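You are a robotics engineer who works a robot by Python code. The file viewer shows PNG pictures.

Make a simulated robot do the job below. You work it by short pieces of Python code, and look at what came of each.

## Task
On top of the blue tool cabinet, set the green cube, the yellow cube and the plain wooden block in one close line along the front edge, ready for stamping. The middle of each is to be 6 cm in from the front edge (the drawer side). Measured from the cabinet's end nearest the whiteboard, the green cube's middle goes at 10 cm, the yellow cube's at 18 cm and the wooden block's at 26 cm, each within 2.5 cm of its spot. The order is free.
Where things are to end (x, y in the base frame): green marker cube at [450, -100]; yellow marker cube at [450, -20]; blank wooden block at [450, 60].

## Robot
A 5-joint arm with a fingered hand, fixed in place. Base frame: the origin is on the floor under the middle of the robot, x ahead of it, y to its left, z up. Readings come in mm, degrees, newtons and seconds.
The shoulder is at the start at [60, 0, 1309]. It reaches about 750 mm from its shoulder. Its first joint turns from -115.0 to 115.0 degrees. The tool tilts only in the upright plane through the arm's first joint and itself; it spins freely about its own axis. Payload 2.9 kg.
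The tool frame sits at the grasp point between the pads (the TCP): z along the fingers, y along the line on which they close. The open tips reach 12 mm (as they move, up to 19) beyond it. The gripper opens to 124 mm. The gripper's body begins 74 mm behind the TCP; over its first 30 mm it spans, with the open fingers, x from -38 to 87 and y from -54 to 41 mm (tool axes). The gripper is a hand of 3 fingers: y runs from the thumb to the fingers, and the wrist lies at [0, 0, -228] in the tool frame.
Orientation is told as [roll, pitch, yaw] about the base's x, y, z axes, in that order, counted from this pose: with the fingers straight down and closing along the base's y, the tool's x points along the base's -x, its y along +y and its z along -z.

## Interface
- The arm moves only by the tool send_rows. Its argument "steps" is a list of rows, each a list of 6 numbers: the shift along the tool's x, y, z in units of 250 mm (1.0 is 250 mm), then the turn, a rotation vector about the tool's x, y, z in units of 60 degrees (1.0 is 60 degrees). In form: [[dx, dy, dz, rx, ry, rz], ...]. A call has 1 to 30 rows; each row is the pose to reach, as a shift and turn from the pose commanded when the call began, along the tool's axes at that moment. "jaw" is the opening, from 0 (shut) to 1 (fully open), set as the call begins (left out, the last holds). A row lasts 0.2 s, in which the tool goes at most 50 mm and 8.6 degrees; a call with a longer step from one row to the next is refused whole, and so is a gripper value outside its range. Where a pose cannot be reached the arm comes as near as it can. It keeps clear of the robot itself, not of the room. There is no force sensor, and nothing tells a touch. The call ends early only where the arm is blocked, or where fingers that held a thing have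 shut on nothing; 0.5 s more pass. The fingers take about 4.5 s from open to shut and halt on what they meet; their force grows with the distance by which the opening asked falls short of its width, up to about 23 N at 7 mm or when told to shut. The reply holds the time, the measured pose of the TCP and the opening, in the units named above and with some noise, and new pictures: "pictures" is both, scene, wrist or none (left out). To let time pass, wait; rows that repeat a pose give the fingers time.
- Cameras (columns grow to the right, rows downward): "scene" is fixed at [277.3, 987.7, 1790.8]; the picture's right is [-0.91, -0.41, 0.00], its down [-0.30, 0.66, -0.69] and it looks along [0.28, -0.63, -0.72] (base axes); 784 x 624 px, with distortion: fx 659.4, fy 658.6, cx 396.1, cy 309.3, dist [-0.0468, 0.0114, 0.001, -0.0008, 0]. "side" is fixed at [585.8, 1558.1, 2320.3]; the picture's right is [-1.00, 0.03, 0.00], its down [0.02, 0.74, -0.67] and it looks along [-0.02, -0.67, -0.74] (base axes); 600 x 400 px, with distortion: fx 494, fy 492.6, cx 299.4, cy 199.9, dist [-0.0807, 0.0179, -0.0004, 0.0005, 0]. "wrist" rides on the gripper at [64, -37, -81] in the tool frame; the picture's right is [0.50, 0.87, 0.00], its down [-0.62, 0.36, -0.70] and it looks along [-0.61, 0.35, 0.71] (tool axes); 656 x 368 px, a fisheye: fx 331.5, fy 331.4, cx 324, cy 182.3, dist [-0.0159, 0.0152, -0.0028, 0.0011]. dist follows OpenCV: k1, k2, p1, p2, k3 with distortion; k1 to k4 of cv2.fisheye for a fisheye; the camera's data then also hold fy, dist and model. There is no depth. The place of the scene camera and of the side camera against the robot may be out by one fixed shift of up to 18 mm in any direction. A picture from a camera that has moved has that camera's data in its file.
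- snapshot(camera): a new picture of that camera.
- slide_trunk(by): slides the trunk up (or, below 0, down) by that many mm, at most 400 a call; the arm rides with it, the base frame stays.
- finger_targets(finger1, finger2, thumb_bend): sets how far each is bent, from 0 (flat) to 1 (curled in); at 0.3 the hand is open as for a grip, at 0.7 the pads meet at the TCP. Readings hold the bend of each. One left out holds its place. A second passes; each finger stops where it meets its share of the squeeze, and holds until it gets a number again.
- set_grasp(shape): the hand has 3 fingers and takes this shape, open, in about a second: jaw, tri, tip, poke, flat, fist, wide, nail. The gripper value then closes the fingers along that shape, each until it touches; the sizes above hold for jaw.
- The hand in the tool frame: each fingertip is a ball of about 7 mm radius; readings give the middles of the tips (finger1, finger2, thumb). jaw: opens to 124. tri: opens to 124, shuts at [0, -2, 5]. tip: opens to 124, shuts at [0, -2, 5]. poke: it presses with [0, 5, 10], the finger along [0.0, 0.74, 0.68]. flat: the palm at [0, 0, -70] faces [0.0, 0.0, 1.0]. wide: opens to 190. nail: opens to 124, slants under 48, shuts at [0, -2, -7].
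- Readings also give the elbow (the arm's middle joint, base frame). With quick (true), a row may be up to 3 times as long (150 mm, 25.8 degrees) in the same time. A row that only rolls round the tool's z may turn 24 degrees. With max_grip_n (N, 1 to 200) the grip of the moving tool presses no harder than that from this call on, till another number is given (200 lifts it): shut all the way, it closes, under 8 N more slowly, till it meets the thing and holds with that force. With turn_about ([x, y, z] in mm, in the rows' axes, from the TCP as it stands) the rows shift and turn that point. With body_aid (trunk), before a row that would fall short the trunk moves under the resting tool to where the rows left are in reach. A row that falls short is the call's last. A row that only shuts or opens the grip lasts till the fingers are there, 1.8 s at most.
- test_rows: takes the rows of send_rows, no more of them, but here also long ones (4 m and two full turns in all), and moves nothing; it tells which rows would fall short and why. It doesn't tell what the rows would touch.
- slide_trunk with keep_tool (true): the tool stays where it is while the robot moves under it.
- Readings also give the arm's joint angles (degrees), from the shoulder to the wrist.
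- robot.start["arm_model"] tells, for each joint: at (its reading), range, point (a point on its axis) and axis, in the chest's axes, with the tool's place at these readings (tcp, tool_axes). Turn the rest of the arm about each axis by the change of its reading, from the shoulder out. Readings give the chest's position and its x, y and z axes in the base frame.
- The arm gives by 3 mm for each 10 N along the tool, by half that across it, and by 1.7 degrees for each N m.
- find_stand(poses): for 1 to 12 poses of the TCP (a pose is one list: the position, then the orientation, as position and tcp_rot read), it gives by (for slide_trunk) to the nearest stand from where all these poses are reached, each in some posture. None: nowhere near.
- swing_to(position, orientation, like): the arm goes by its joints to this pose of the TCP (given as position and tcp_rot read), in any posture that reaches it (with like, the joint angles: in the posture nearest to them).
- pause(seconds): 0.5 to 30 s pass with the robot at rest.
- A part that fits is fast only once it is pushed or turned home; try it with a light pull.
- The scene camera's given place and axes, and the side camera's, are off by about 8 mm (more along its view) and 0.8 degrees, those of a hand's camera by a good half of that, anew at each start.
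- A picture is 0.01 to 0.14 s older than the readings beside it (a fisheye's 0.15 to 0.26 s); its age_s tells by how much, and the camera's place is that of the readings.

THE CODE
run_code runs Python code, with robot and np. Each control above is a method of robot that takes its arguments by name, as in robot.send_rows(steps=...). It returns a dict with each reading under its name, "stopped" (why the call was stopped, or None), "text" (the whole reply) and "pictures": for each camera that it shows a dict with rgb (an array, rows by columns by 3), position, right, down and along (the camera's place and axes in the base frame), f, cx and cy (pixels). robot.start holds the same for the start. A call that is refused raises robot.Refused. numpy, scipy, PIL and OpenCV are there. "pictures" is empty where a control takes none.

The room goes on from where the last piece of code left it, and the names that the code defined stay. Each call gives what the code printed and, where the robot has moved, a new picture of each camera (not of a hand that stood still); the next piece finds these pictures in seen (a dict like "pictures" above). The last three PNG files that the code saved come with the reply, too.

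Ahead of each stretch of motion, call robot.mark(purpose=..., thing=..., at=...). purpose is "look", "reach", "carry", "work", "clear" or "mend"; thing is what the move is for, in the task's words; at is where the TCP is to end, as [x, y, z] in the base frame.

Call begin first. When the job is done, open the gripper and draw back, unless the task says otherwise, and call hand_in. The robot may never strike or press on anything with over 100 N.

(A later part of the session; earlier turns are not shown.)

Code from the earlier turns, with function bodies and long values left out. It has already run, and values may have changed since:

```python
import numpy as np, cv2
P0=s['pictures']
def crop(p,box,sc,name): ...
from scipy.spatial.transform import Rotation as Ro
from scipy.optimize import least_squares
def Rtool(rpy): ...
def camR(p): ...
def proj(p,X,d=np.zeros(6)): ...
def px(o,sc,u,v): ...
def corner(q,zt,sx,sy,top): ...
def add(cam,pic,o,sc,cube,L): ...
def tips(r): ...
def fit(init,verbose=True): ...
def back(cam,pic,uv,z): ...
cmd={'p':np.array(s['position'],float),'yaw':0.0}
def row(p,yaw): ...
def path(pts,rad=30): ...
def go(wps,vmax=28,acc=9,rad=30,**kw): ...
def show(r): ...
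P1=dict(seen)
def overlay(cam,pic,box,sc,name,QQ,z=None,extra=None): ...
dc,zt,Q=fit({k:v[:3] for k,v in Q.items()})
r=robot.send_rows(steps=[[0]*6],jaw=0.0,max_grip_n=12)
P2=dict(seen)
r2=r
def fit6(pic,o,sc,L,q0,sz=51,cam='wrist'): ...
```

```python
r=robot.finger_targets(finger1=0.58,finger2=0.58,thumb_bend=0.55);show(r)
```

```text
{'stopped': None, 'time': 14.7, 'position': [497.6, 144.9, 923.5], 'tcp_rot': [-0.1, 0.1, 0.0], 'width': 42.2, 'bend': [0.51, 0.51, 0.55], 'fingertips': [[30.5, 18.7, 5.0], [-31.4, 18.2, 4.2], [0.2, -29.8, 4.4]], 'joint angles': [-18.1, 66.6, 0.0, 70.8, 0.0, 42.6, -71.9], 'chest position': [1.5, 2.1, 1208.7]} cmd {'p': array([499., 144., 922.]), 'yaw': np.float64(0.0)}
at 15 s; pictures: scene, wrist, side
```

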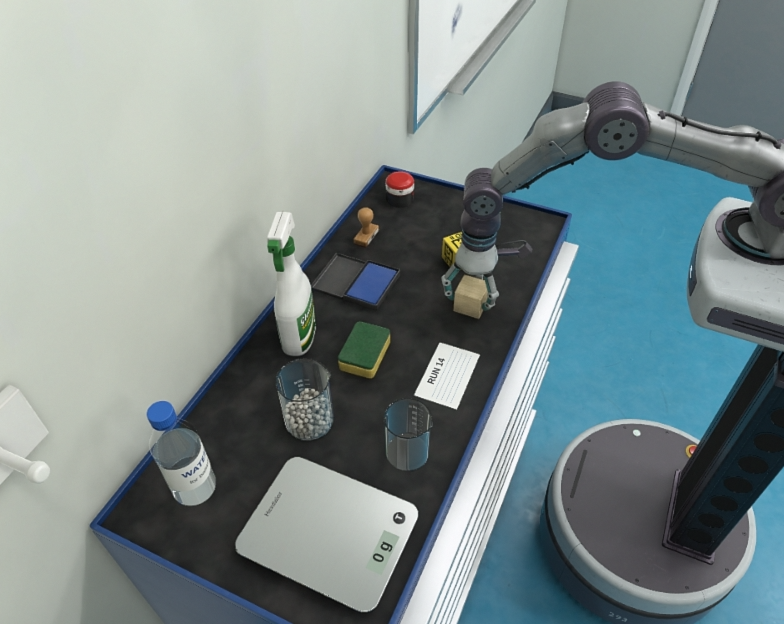

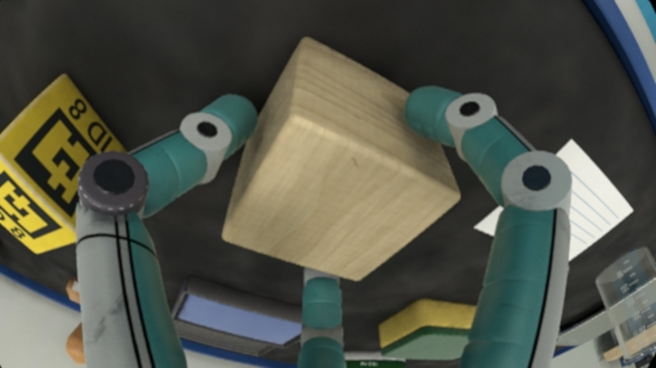

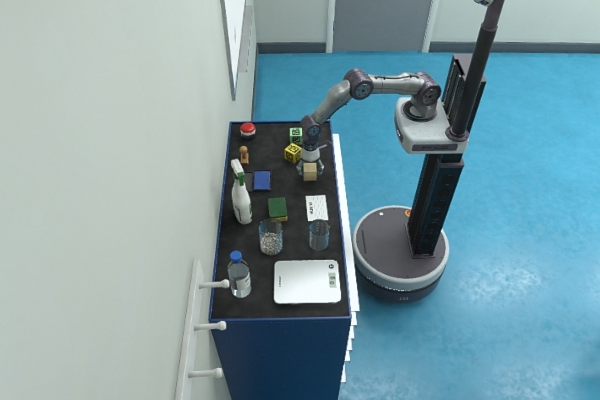

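```python
robot.mark(purpose='carry',thing='plain wooden block',at=[450,57,922])
r=go([[499,144,962,0],[450,56.5,962,0],[450,56.5,921,0]],vmax=22,acc=7,rad=22)
```

```text
{'stopped': None, 'time': 17.3, 'position': [449.4, 56.7, 921.3], 'tcp_rot': [-0.1, 0.1, 0.0], 'width': 42.2, 'bend': [0.51, 0.51, 0.55], 'fingertips': [[30.5, 18.7, 5.0], [-31.4, 18.2, 4.2], [0.2, -29.8, 4.4]], 'joint angles': [-8.1, 57.4, 0.0, 97.2, 0.0, 25.4, -81.9], 'chest position': [1.4, 1.5, 1208.5]} cmd {'p': array([450. ,  56.5, 921. ]), 'yaw': np.float64(0.0)}
at 17 s; pictures: scene, wrist, side
```

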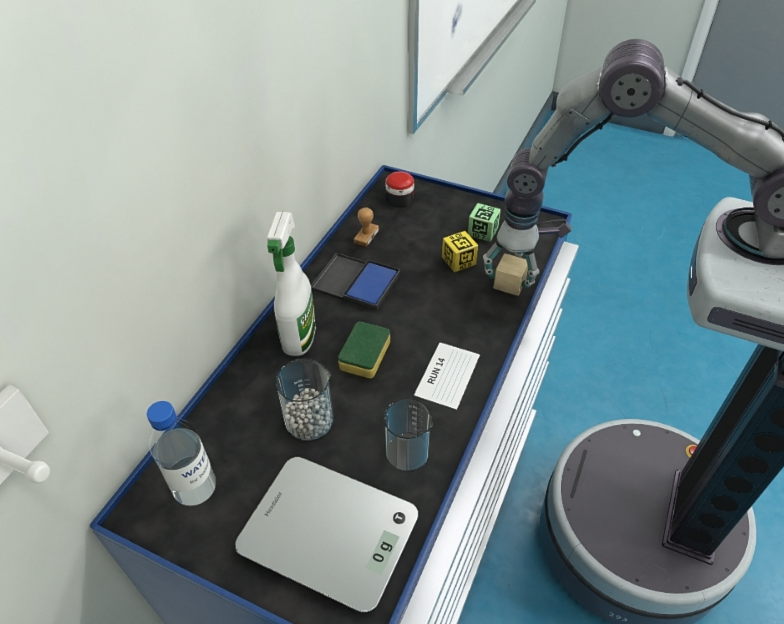

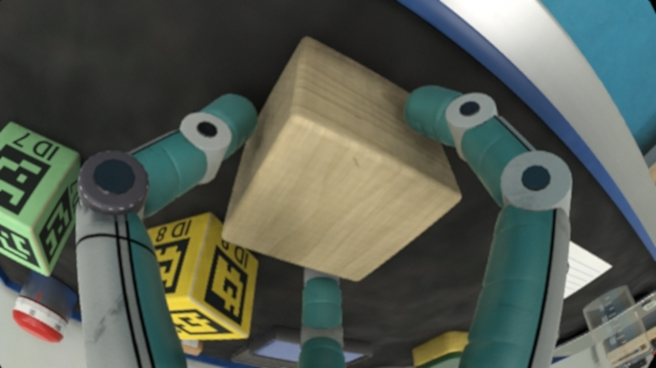

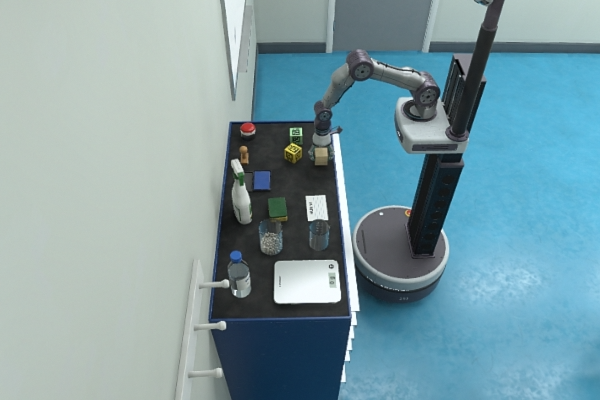

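```python
robot.mark(purpose='clear',thing='plain wooden block',at=[450,57,921])
r=robot.send_rows(steps=[[0]*6],jaw=0.72);show(r)
assert r['width']>80
robot.mark(purpose='reach',thing='yellow cube',at=[562,36,922])
r=go([[450,56.5,968,0],[450,56.5,1000,0],[561.7,36.5,1000,-39],[561.7,36.5,972,-39]],rad=25)
P3=None
```

```text
{'stopped': None, 'time': 18.6, 'position': [449.5, 56.9, 920.9], 'tcp_rot': [-0.1, 0.1, 0.0], 'width': 88.6, 'bend': [0.41, 0.41, 0.43], 'fingertips': [[44.3, 26.1, 5.0], [-44.1, 26.1, 5.1], [0.3, -51.5, 5.1]], 'joint angles': [-8.1, 57.4, 0.0, 97.3, 0.0, 25.4, -81.9], 'chest position': [1.6, 1.7, 1208.4]} cmd {'p': array([450. ,  56.5, 921. ]), 'yaw': np.float64(0.0)}
{'stopped': None, 'time': 21.4, 'position': [560.9, 36.8, 970.6], 'tcp_rot': [-0.1, 0.1, -39.0], 'width': 88.8, 'bend': [0.41, 0.41, 0.42], 'fingertips': [[44.3, 26.1, 5.0], [-44.1, 26.1, 5.1], [0.3, -51.5, 5.1]], 'joint angles': [-4.1, 69.6, 0.0, 49.1, 0.0, 61.4, -46.9], 'chest position': [2.2, 1.3, 1209.3]} cmd {'p': array([561.7,  36.5, 972. ]), 'yaw': np.float64(-39.0)}
at 21 s; pictures: scene, wrist, side
```

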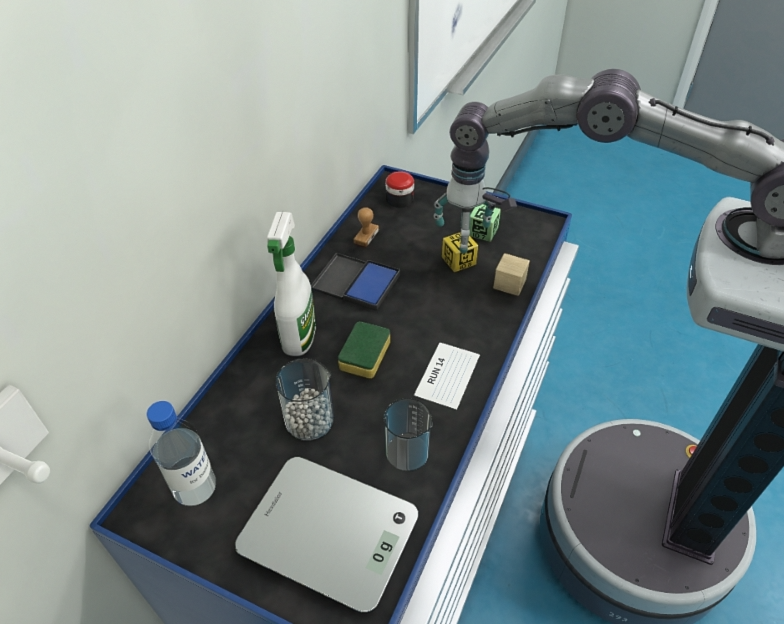

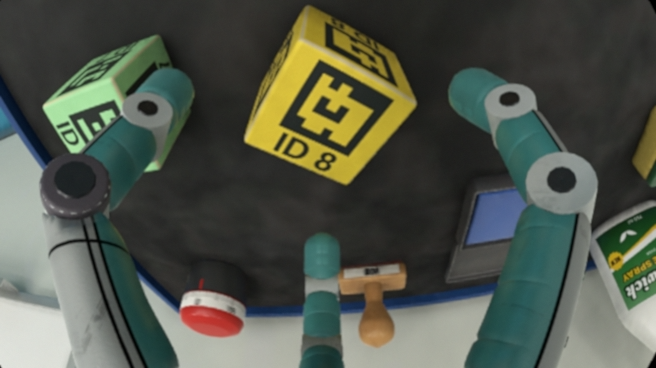

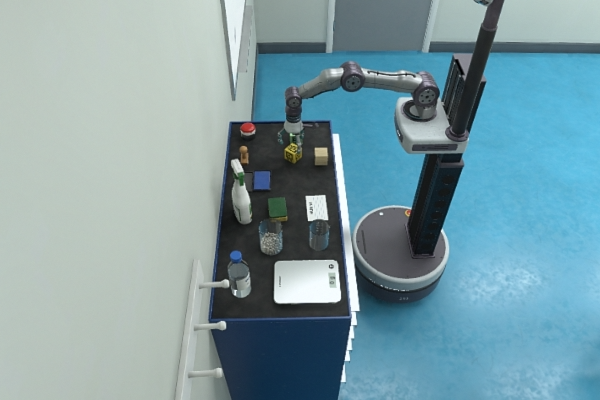

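```python
P3=dict(seen);r3=r
overlay('wrist',P3['wrist'],(0,0,440,200),3,'a.png',[Q['y'],Q['g']])
overlay('scene',P3['scene'],(430,195,560,315),7,'b.png',[[450,60,0,51]],extra=tips(r))
```

```text
at 21 s; pictures: a.png, b.png
```

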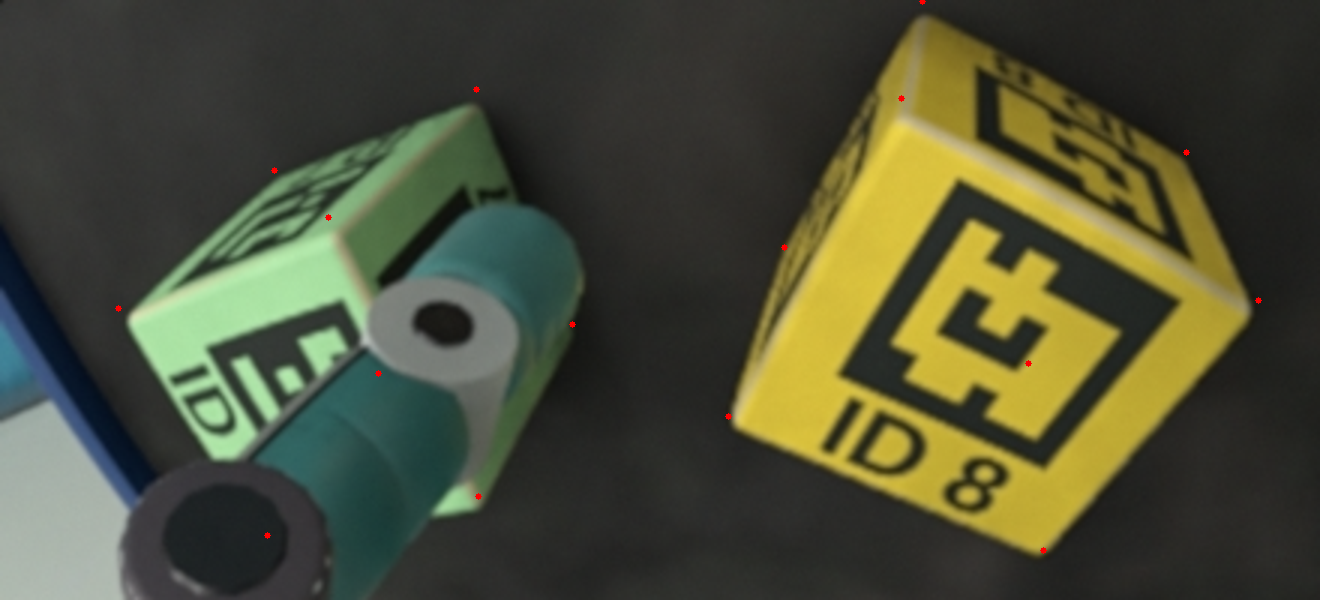

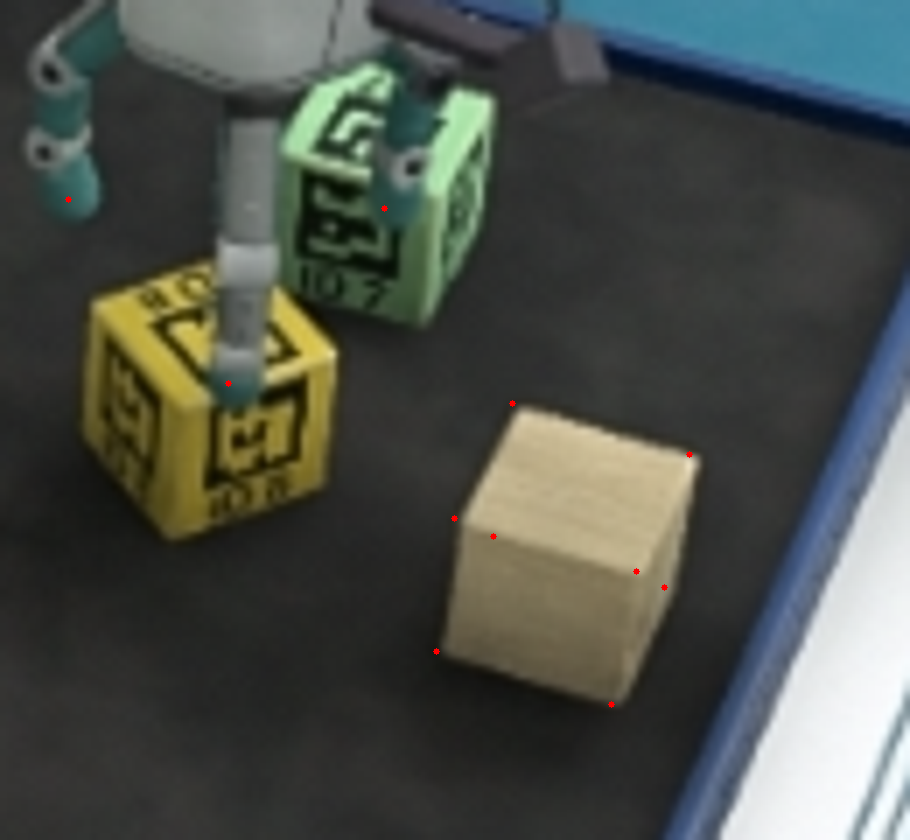

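```python
L={(-1,-1,1):(903,115),(-1,1,1):(1256,308),(1,1,1):(1043,559),(1,-1,1):(729,425),(-1,-1,0):(922,10),(-1,1,0):(1186,160)}
q,e=fit6(P3['wrist'],(0,0),3,L,[562,37,916,0,0,-39]);print(q,e)
print('in tool',Rtool(r3['tcp_rot']).T@(q[:3]-r3['position']))
q1,e=fit6(P1['wrist'],(0,0),3,{(-1,-1,1):(937,93),(-1,1,1):(1259,276),(1,1,1):(1059,514),(1,-1,1):(768,381),(-1,-1,0):(946,3),(-1,1,0):(1192,143)},[499,149,916,0,0,0]);print(q1,e)
```

```text
[563.93  37.15 916.65  -0.2    0.12 -38.88] 0.5092471497918528
in tool [-2.23  2.28 53.94]
[498.63 149.03 916.95  -0.08   0.28  -0.03] 0.47630273362211134
at 21 s; pictures: none, as the robot has not moved
```

```python
robot.mark(purpose='reach',thing='yellow cube',at=[564,36,922])
r=go([[563.8,36.5,922,-39]],vmax=20)
r=robot.send_rows(steps=[[0]*6],jaw=0.0,max_grip_n=12);show(r)
```

```text
{'stopped': None, 'time': 22.7, 'position': [562.7, 38.3, 920.9], 'tcp_rot': [-0.1, 0.1, -38.9], 'width': 88.8, 'bend': [0.41, 0.41, 0.42], 'fingertips': [[44.3, 26.1, 5.0], [-44.1, 26.1, 5.1], [0.3, -51.5, 5.1]], 'joint angles': [-4.1, 77.2, 0.0, 44.8, 0.0, 58.1, -47.0], 'chest position': [2.3, 1.3, 1209.3]} cmd {'p': array([563.8,  36.5, 922. ]), 'yaw': np.float64(-39.0)}
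{'stopped': None, 'time': 25.1, 'position': [562.8, 38.3, 920.9], 'tcp_rot': [0.0, 0.1, -38.9], 'width': 55.6, 'bend': [0.52, 0.52, 0.52], 'fingertips': [[29.8, 17.1, 5.6], [-29.3, 17.0, 5.3], [0.8, -31.5, 3.6]], 'joint angles': [-4.1, 77.1, 0.0, 44.9, 0.0, 58.1, -47.0], 'chest position': [2.3, 1.3, 1209.3]} cmd {'p': array([563.8,  36.5, 922. ]), 'yaw': np.float64(-39.0)}
at 25 s; pictures: scene, wrist, side
```

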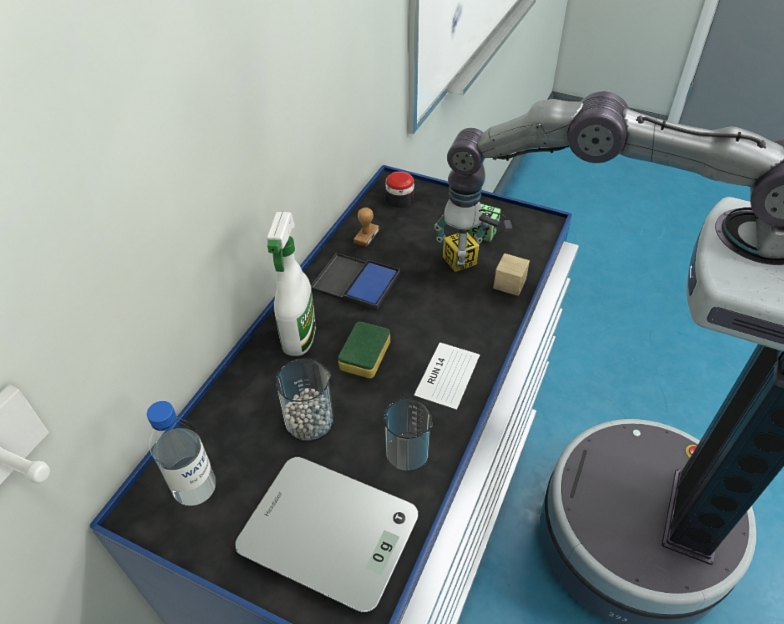

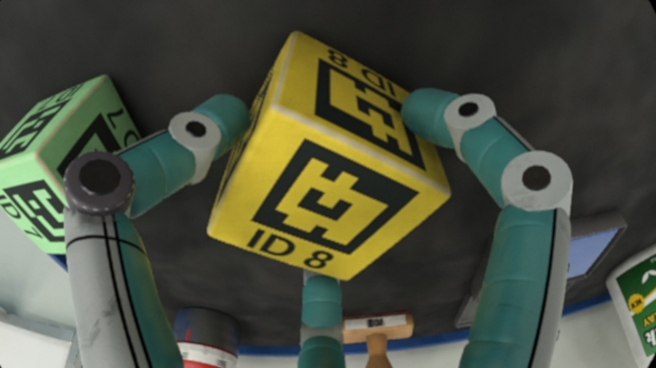

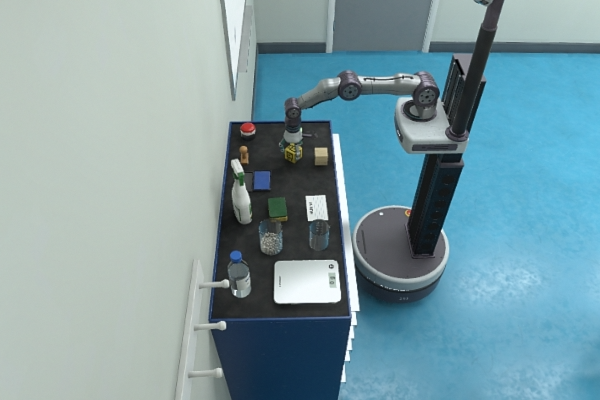

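```python
q,e=fit6(seen['wrist'],(0,0),1,{(-1,-1,1):(274,103),(-1,1,1):(453,194),(1,1,1):(346,283),(1,-1,1):(205,234),(-1,-1,0):(295,29)},[562,37,916,0,0,-39])
off=Rtool(r['tcp_rot']).T@(q[:3]-r['position']);print(q,e,off)
assert abs(off[0])<4 and abs(off[1])<3
robot.mark(purpose='carry',thing='yellow cube',at=[450,-20,920])
r=go([[563.8,36.5,965,-39],[563.8,36.5,995,-39],[450,-20,995,0],[450,-20,965,0],[450,-20,919.5,0]],vmax=25,acc=7,rad=25)
```

```text
[562.98  35.67 916.06   0.75  -0.62 -39.59] 0.4340549376363855 [-1.8  -1.93  4.84]
{'stopped': None, 'time': 28.4, 'position': [448.2, -19.6, 922.6], 'tcp_rot': [-0.1, -0.1, 0.1], 'width': 55.5, 'bend': [0.52, 0.53, 0.52], 'fingertips': [[29.9, 18.1, 3.5], [-29.1, 16.8, 4.5], [0.8, -31.5, 3.6]], 'joint angles': [3.1, 56.9, 0.0, 98.1, 0.0, 25.0, -93.1], 'chest position': [-0.4, 2.3, 1209.4]} cmd {'p': array([450. , -20. , 919.5]), 'yaw': np.float64(0.0)}
at 28 s; pictures: scene, wrist, side
```

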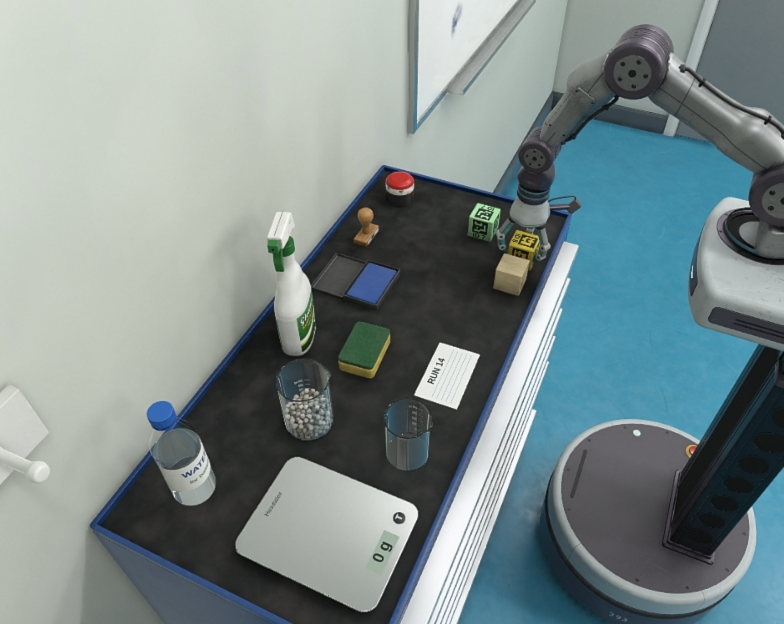

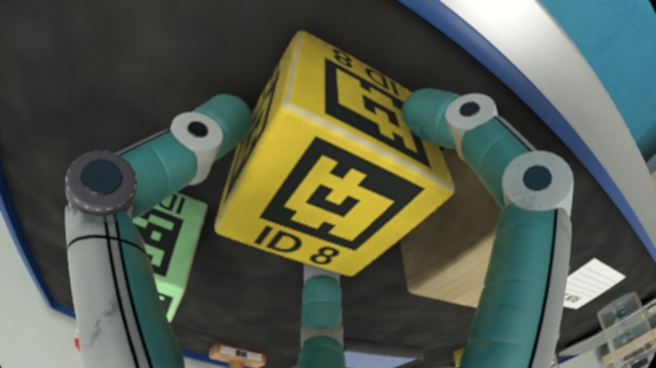

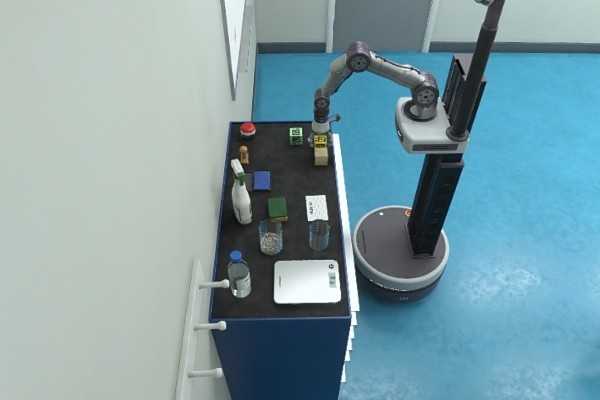

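```python
q,e=fit6(seen['wrist'],(0,0),1,{(-1,-1,1):(286,101),(-1,1,1):(457,191),(1,1,1):(353,278),(1,-1,1):(214,231),(-1,-1,0):(300,28)},[450,-20,916,0,0,0]);print(q,e)
overlay('wrist',seen['wrist'],(160,10,500,300),3,'a.png',[[450,-20,0,51]])
```

```text
[448.01 -19.92 916.96   0.25  -0.43  -0.56] 0.6370005036182379
at 28 s; pictures: a.png
```

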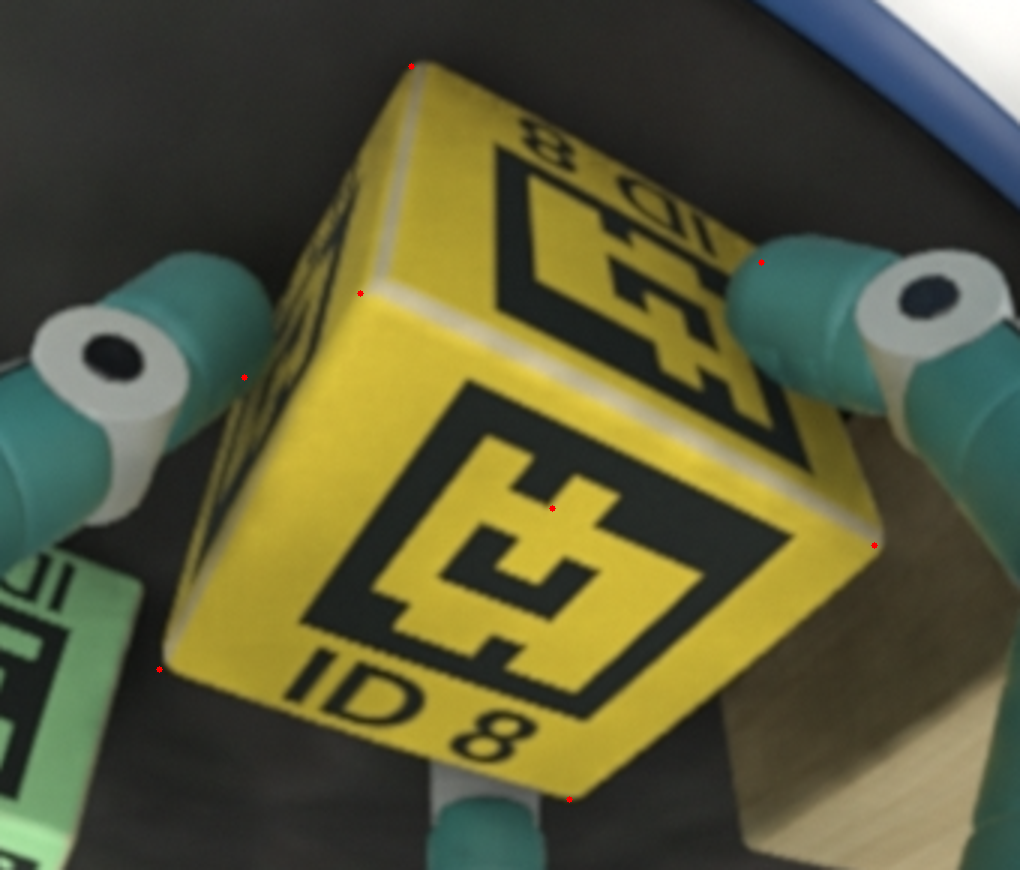

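```python
robot.mark(purpose='clear',thing='yellow cube',at=[450,-20,920])
r=robot.send_rows(steps=[[0]*6],jaw=0.72);show(r)
assert r['width']>80
robot.mark(purpose='reach',thing='green cube',at=[549,-72,922])
r=go([[450,-20,968,0],[450,-20,1000,0],[549.5,-72.5,1000,0],[549.5,-72.5,972,0]],rad=25)
```

```text
{'stopped': None, 'time': 29.5, 'position': [449.4, -19.4, 919.1], 'tcp_rot': [-0.1, 0.2, 0.2], 'width': 87.1, 'bend': [0.41, 0.41, 0.43], 'fingertips': [[44.9, 26.2, 5.9], [-44.9, 26.2, 4.9], [0.5, -51.2, 5.3]], 'joint angles': [3.1, 57.3, 0.0, 98.0, 0.0, 24.8, -93.2], 'chest position': [1.2, 1.0, 1209.0]} cmd {'p': array([450. , -20. , 919.5]), 'yaw': np.float64(0.0)}
{'stopped': None, 'time': 32.3, 'position': [547.5, -71.0, 971.1], 'tcp_rot': [0.0, 0.2, 0.2], 'width': 87.6, 'bend': [0.41, 0.41, 0.42], 'fingertips': [[44.9, 26.2, 5.9], [-44.9, 26.2, 4.9], [0.5, -51.2, 5.3]], 'joint angles': [8.5, 67.1, 0.0, 55.0, 0.0, 58.0, -98.6], 'chest position': [1.6, 0.7, 1209.1]} cmd {'p': array([549.5, -72.5, 972. ]), 'yaw': np.float64(0.0)}
at 32 s; pictures: scene, wrist, side
```

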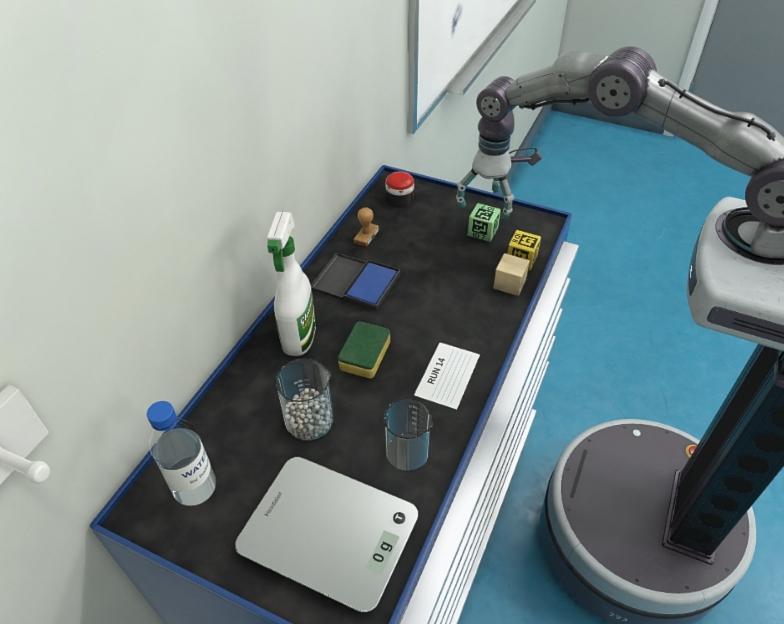

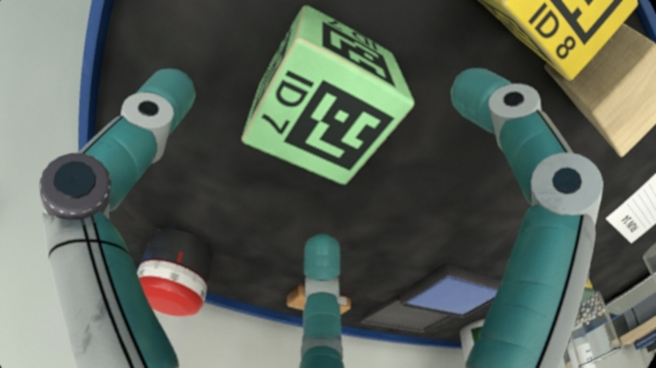

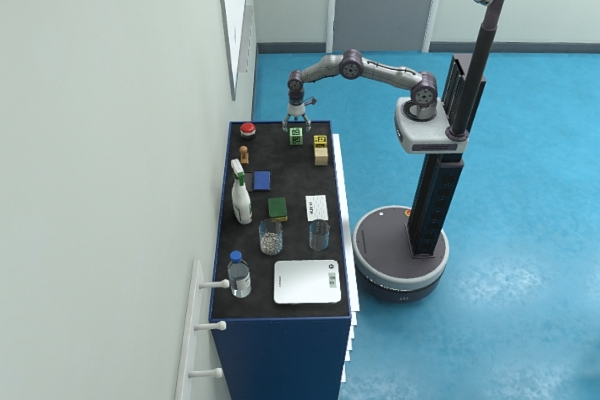

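```python
P4=dict(seen);r4=r
overlay('wrist',P4['wrist'],(0,0,440,200),3,'a.png',[Q['g']])
```

```text
at 32 s; pictures: a.png
```

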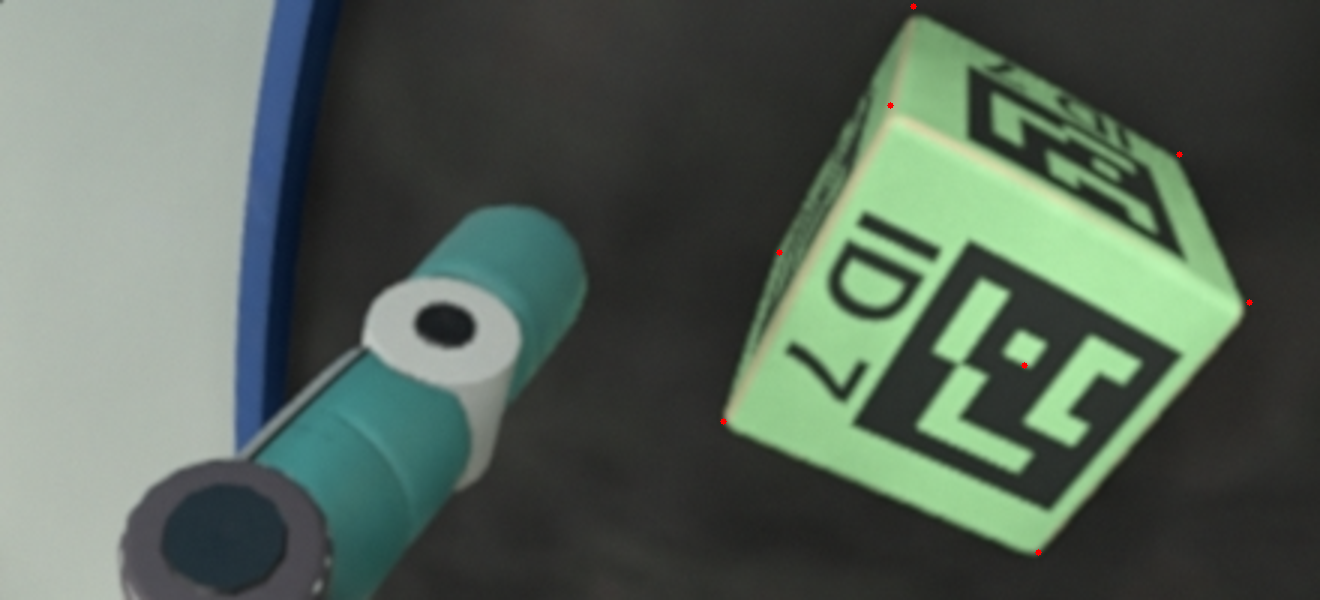

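```python
robot.mark(purpose='reach',thing='green cube',at=[549,-72,922])
r=go([[550,-72.7,922,0]],vmax=20)
r=robot.send_rows(steps=[[0]*6],jaw=0.0,max_grip_n=12);show(r)
```

```text
{'stopped': None, 'time': 33.8, 'position': [549.0, -72.2, 922.0], 'tcp_rot': [0.0, 0.2, 0.2], 'width': 87.6, 'bend': [0.41, 0.41, 0.42], 'fingertips': [[44.9, 26.2, 5.9], [-44.9, 26.2, 4.9], [0.5, -51.2, 5.3]], 'joint angles': [8.6, 74.0, 0.0, 52.5, 0.0, 53.6, -98.6], 'chest position': [1.7, 0.7, 1209.1]} cmd {'p': array([550. , -72.7, 922. ]), 'yaw': np.float64(0.0)}
{'stopped': None, 'time': 37.7, 'position': [548.9, -71.9, 922.3], 'tcp_rot': [0.0, 0.2, 0.2], 'width': 29.0, 'bend': [0.52, 0.52, 0.73], 'fingertips': [[30.4, 16.6, 4.0], [-30.4, 17.6, 4.5], [0.9, -2.2, 3.0]], 'joint angles': [8.6, 73.9, 0.0, 52.6, 0.0, 53.6, -98.6], 'chest position': [1.6, 0.8, 1209.1]} cmd {'p': array([550. , -72.7, 922. ]), 'yaw': np.float64(0.0)}
at 38 s; pictures: scene, wrist, side
```

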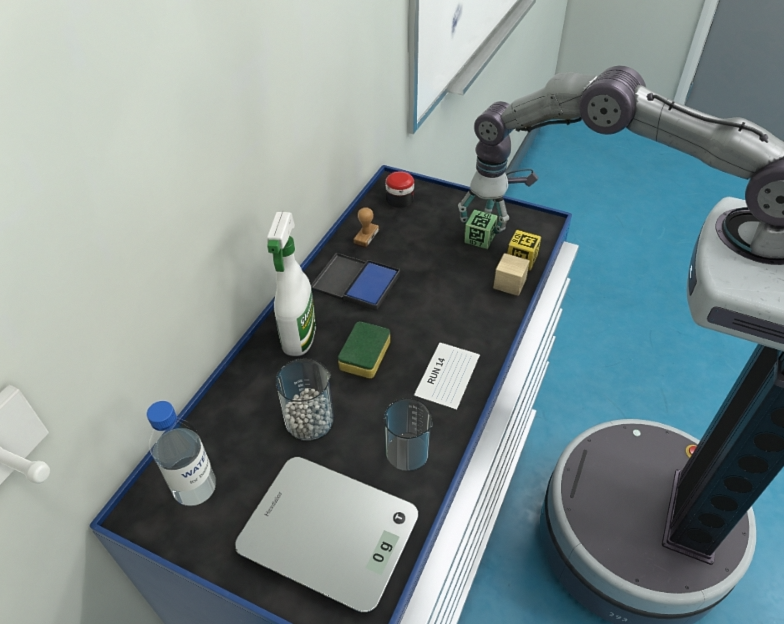

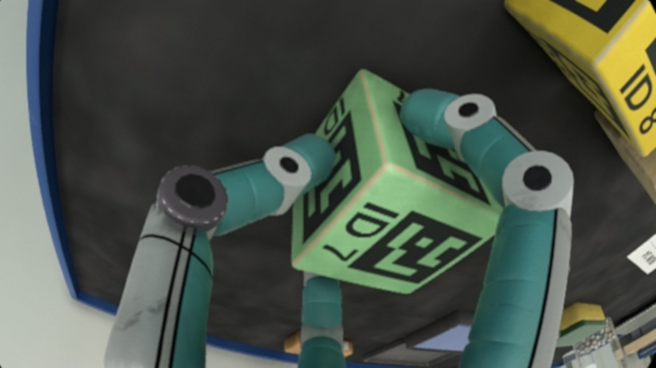

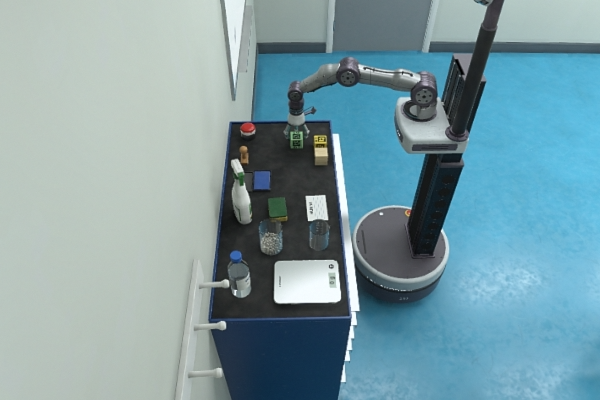

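```python
P5=dict(seen);r5=r
q,e=fit6(seen['wrist'],(0,0),1,{(-1,-1,1):(387,163),(1,1,1):(411,294),(1,-1,1):(290,267),(-1,-1,0):(362,67)},[549,-42,916,0,0,0]);print(q,e)
Rc=Ro.from_euler('xyz',q[3:],degrees=True)
print('tips in cube frame',Rc.inv().apply(tips(r)-q[:3]))
overlay('wrist',seen['wrist'],(240,40,560,310),3,'a.png',[[q[0],q[1],q[5],51]],extra=tips(r))
crop(seen['scene'],(440,170,560,300),7,'b.png')
```

```text
[547.04 -44.37 917.5   -1.21   0.22   1.07] 0.7223587943682701
tips in cube frame [[-28.82 -10.52   0.57]
 [ 31.99 -10.43   0.09]
 [  0.39 -29.78   1.17]]
at 38 s; pictures: a.png, b.png
```

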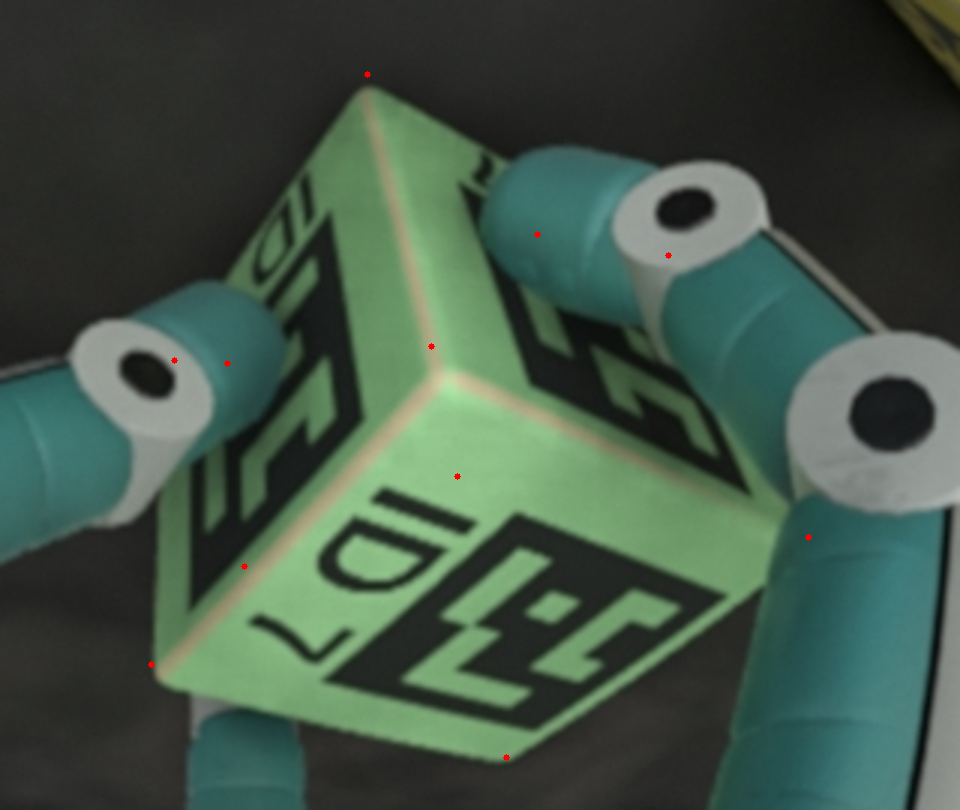

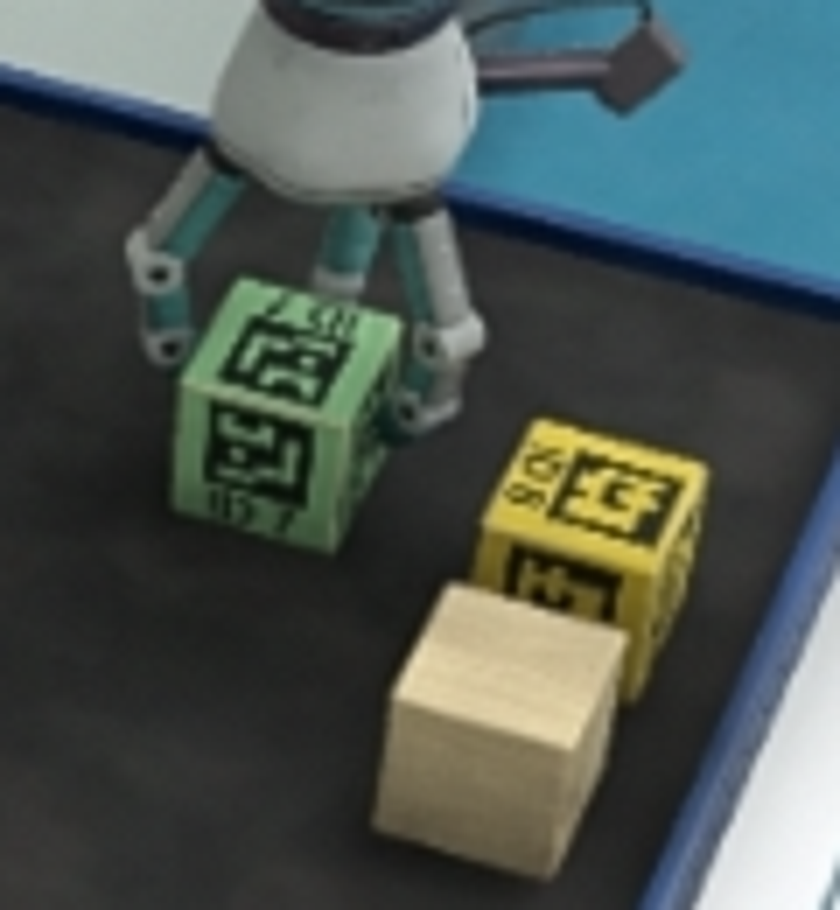

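```python
robot.mark(purpose='carry',thing='green cube',at=[451,-128,921])
r=go([[550,-72.7,950,0],[528,-130,950,-0.5],[451,-128.5,950,-1],[451,-128.5,920.5,-1]],vmax=20,acc=6,rad=20)
```

```text
{'stopped': None, 'time': 41.3, 'position': [448.9, -128.3, 920.2], 'tcp_rot': [0.1, 0.0, -0.9], 'width': 28.2, 'bend': [0.52, 0.52, 0.72], 'fingertips': [[30.4, 16.6, 4.0], [-30.2, 17.3, 4.7], [0.1, -3.1, 2.9]], 'joint angles': [18.3, 59.4, 0.0, 91.1, 0.0, 29.5, -107.4], 'chest position': [1.2, 0.4, 1209.1]} cmd {'p': array([ 451. , -128.5,  920.5]), 'yaw': np.float64(-1.0)}
at 41 s; pictures: scene, wrist, side
```

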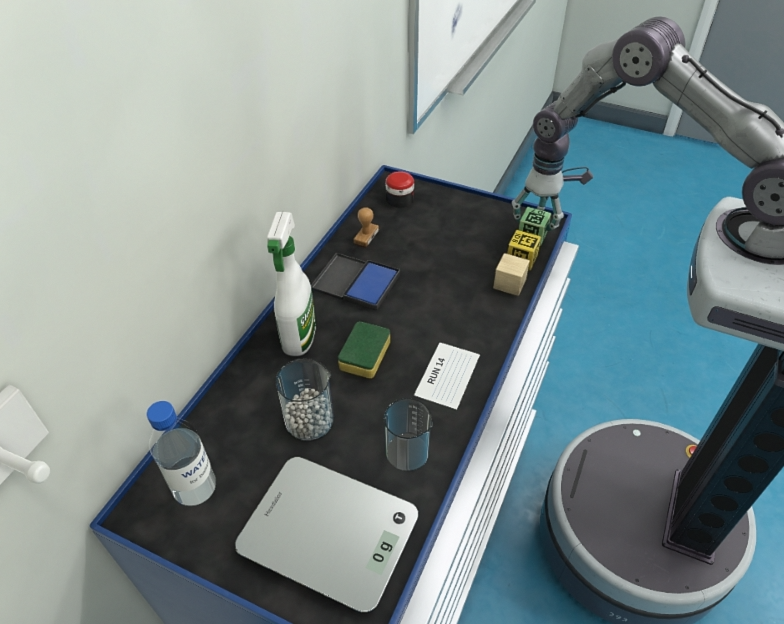

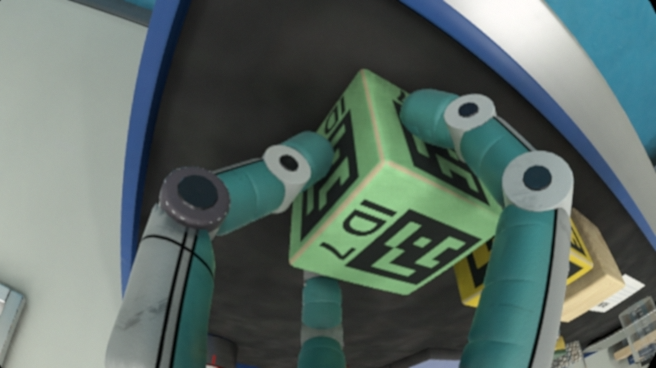

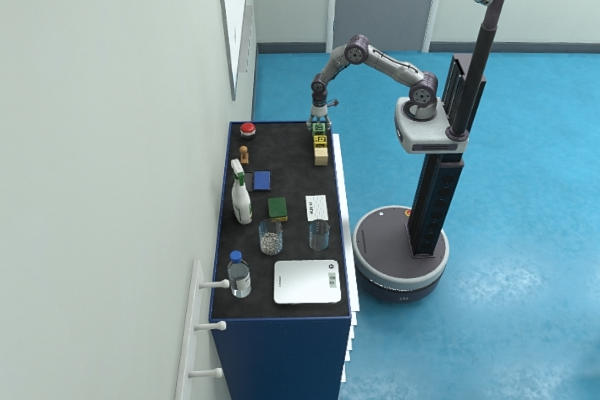

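```python
robot.mark(purpose='clear',thing='green cube',at=[410,-110,1070])
r=robot.send_rows(steps=[[0]*6],jaw=0.72);show(r)
ft=np.array(r['fingertips'])
assert ft[0,0]>40 and ft[1,0]<-40 and ft[2,1]<-15
r=go([[451,-128.5,1000,-1],[410,-110,1070,-1]],rad=30)
```

```text
{'stopped': None, 'time': 43.3, 'position': [449.0, -128.2, 920.0], 'tcp_rot': [0.1, 0.0, -0.9], 'width': 93.5, 'bend': [0.41, 0.41, 0.4], 'fingertips': [[45.3, 25.6, 5.9], [-45.5, 25.7, 5.2], [-0.1, -51.4, 4.9]], 'joint angles': [18.3, 59.4, 0.0, 91.1, 0.0, 29.5, -107.3], 'chest position': [1.3, 0.5, 1209.1]} cmd {'p': array([ 451. , -128.5,  920.5]), 'yaw': np.float64(-1.0)}
{'stopped': None, 'time': 45.4, 'position': [408.6, -108.9, 1069.1], 'tcp_rot': [0.1, -0.1, -0.9], 'width': 93.5, 'bend': [0.41, 0.41, 0.4], 'fingertips': [[45.3, 25.6, 5.9], [-45.5, 25.7, 5.2], [-0.1, -51.4, 4.9]], 'joint angles': [17.5, 32.4, 0.0, 104.1, 0.0, 43.5, -106.6], 'chest position': [0.8, 0.7, 1209.1]} cmd {'p': array([ 410., -110., 1070.]), 'yaw': np.float64(-1.0)}
at 45 s; pictures: scene, wrist, side
```

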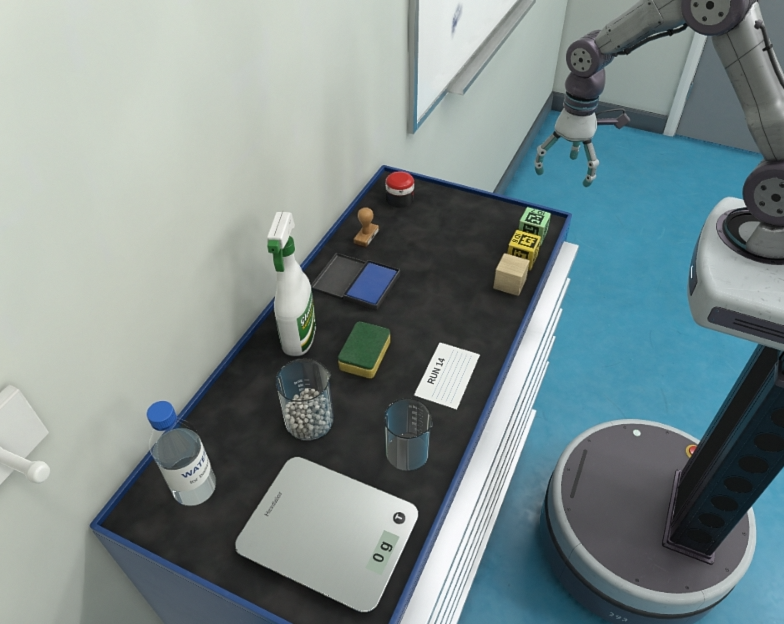

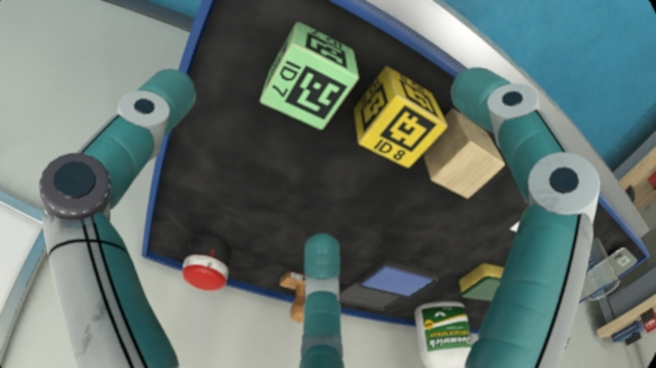

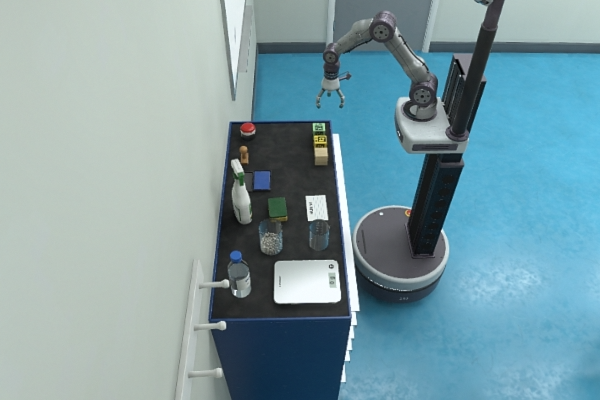

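```python
G=[[450,y,0,51] for y in(-100,-20,60)]
overlay('wrist',seen['wrist'],(230,0,530,220),4,'a.png',G)
overlay('scene',seen['scene'],(470,190,590,310),7,'b.png',G)
for n,U in {'green':[(290,41),(360,77),(323,130),(259,101)],'yellow':[(398,95),(448,125),(409,169),(357,143)],'wood':[(471,137),(506,164),(468,199),(430,179)]}.items():
    print(n,np.mean([back('wrist',seen['wrist'],np.array(u)-.5,zt+51) for u in U],0))
print('cabinet corner',back('scene',P0['scene'],px((525,100),7,328,797),zt+10))
```

```text
green [447.97 -99.59]
yellow [446.32 -17.28]
wood [446.01  60.41]
cabinet corner [ 387.63 -193.26]
at 45 s; pictures: a.png, b.png
```

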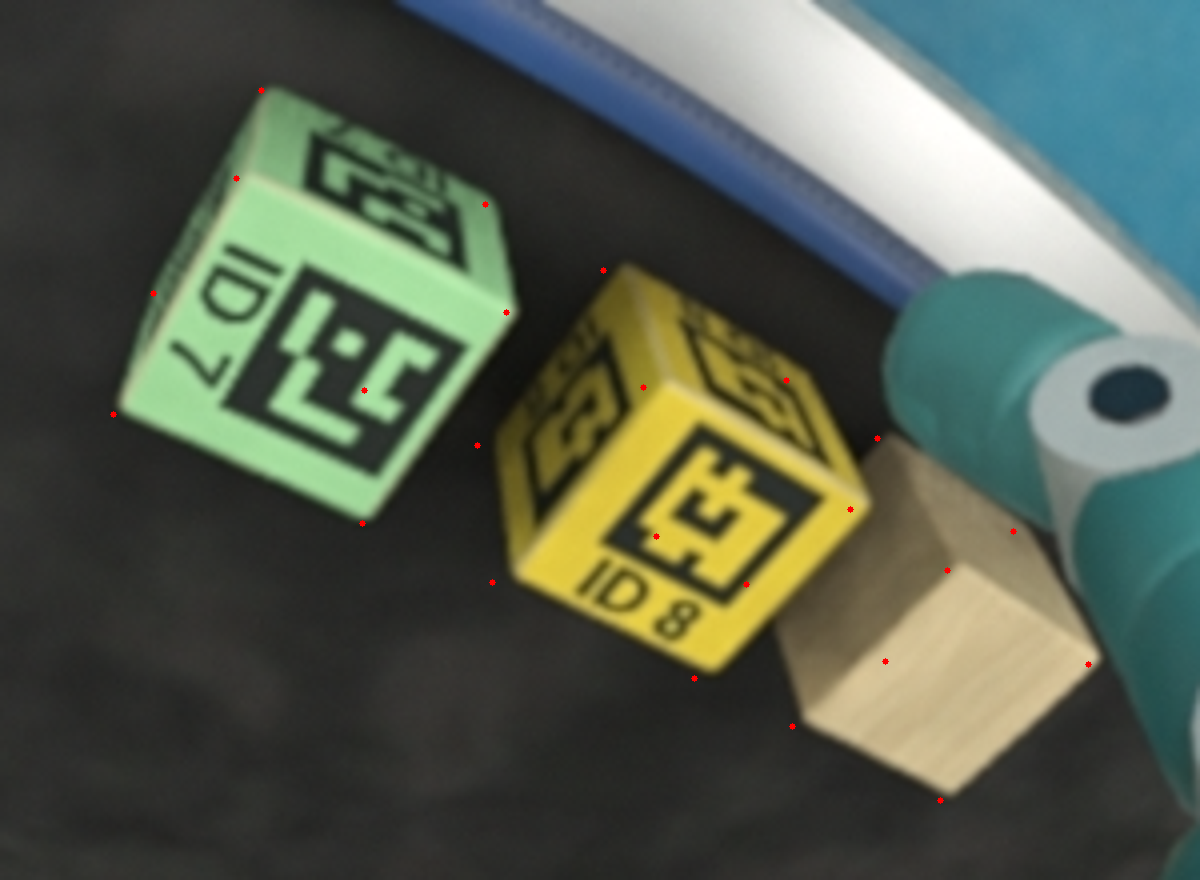

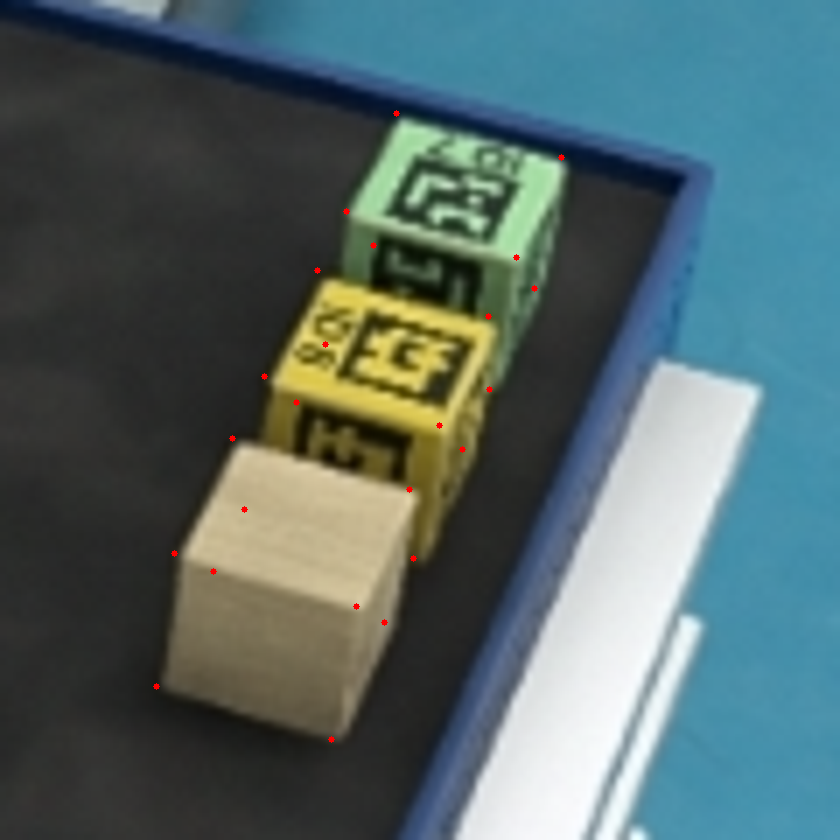

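Request:
hand_in()

```text
Handed in.
```

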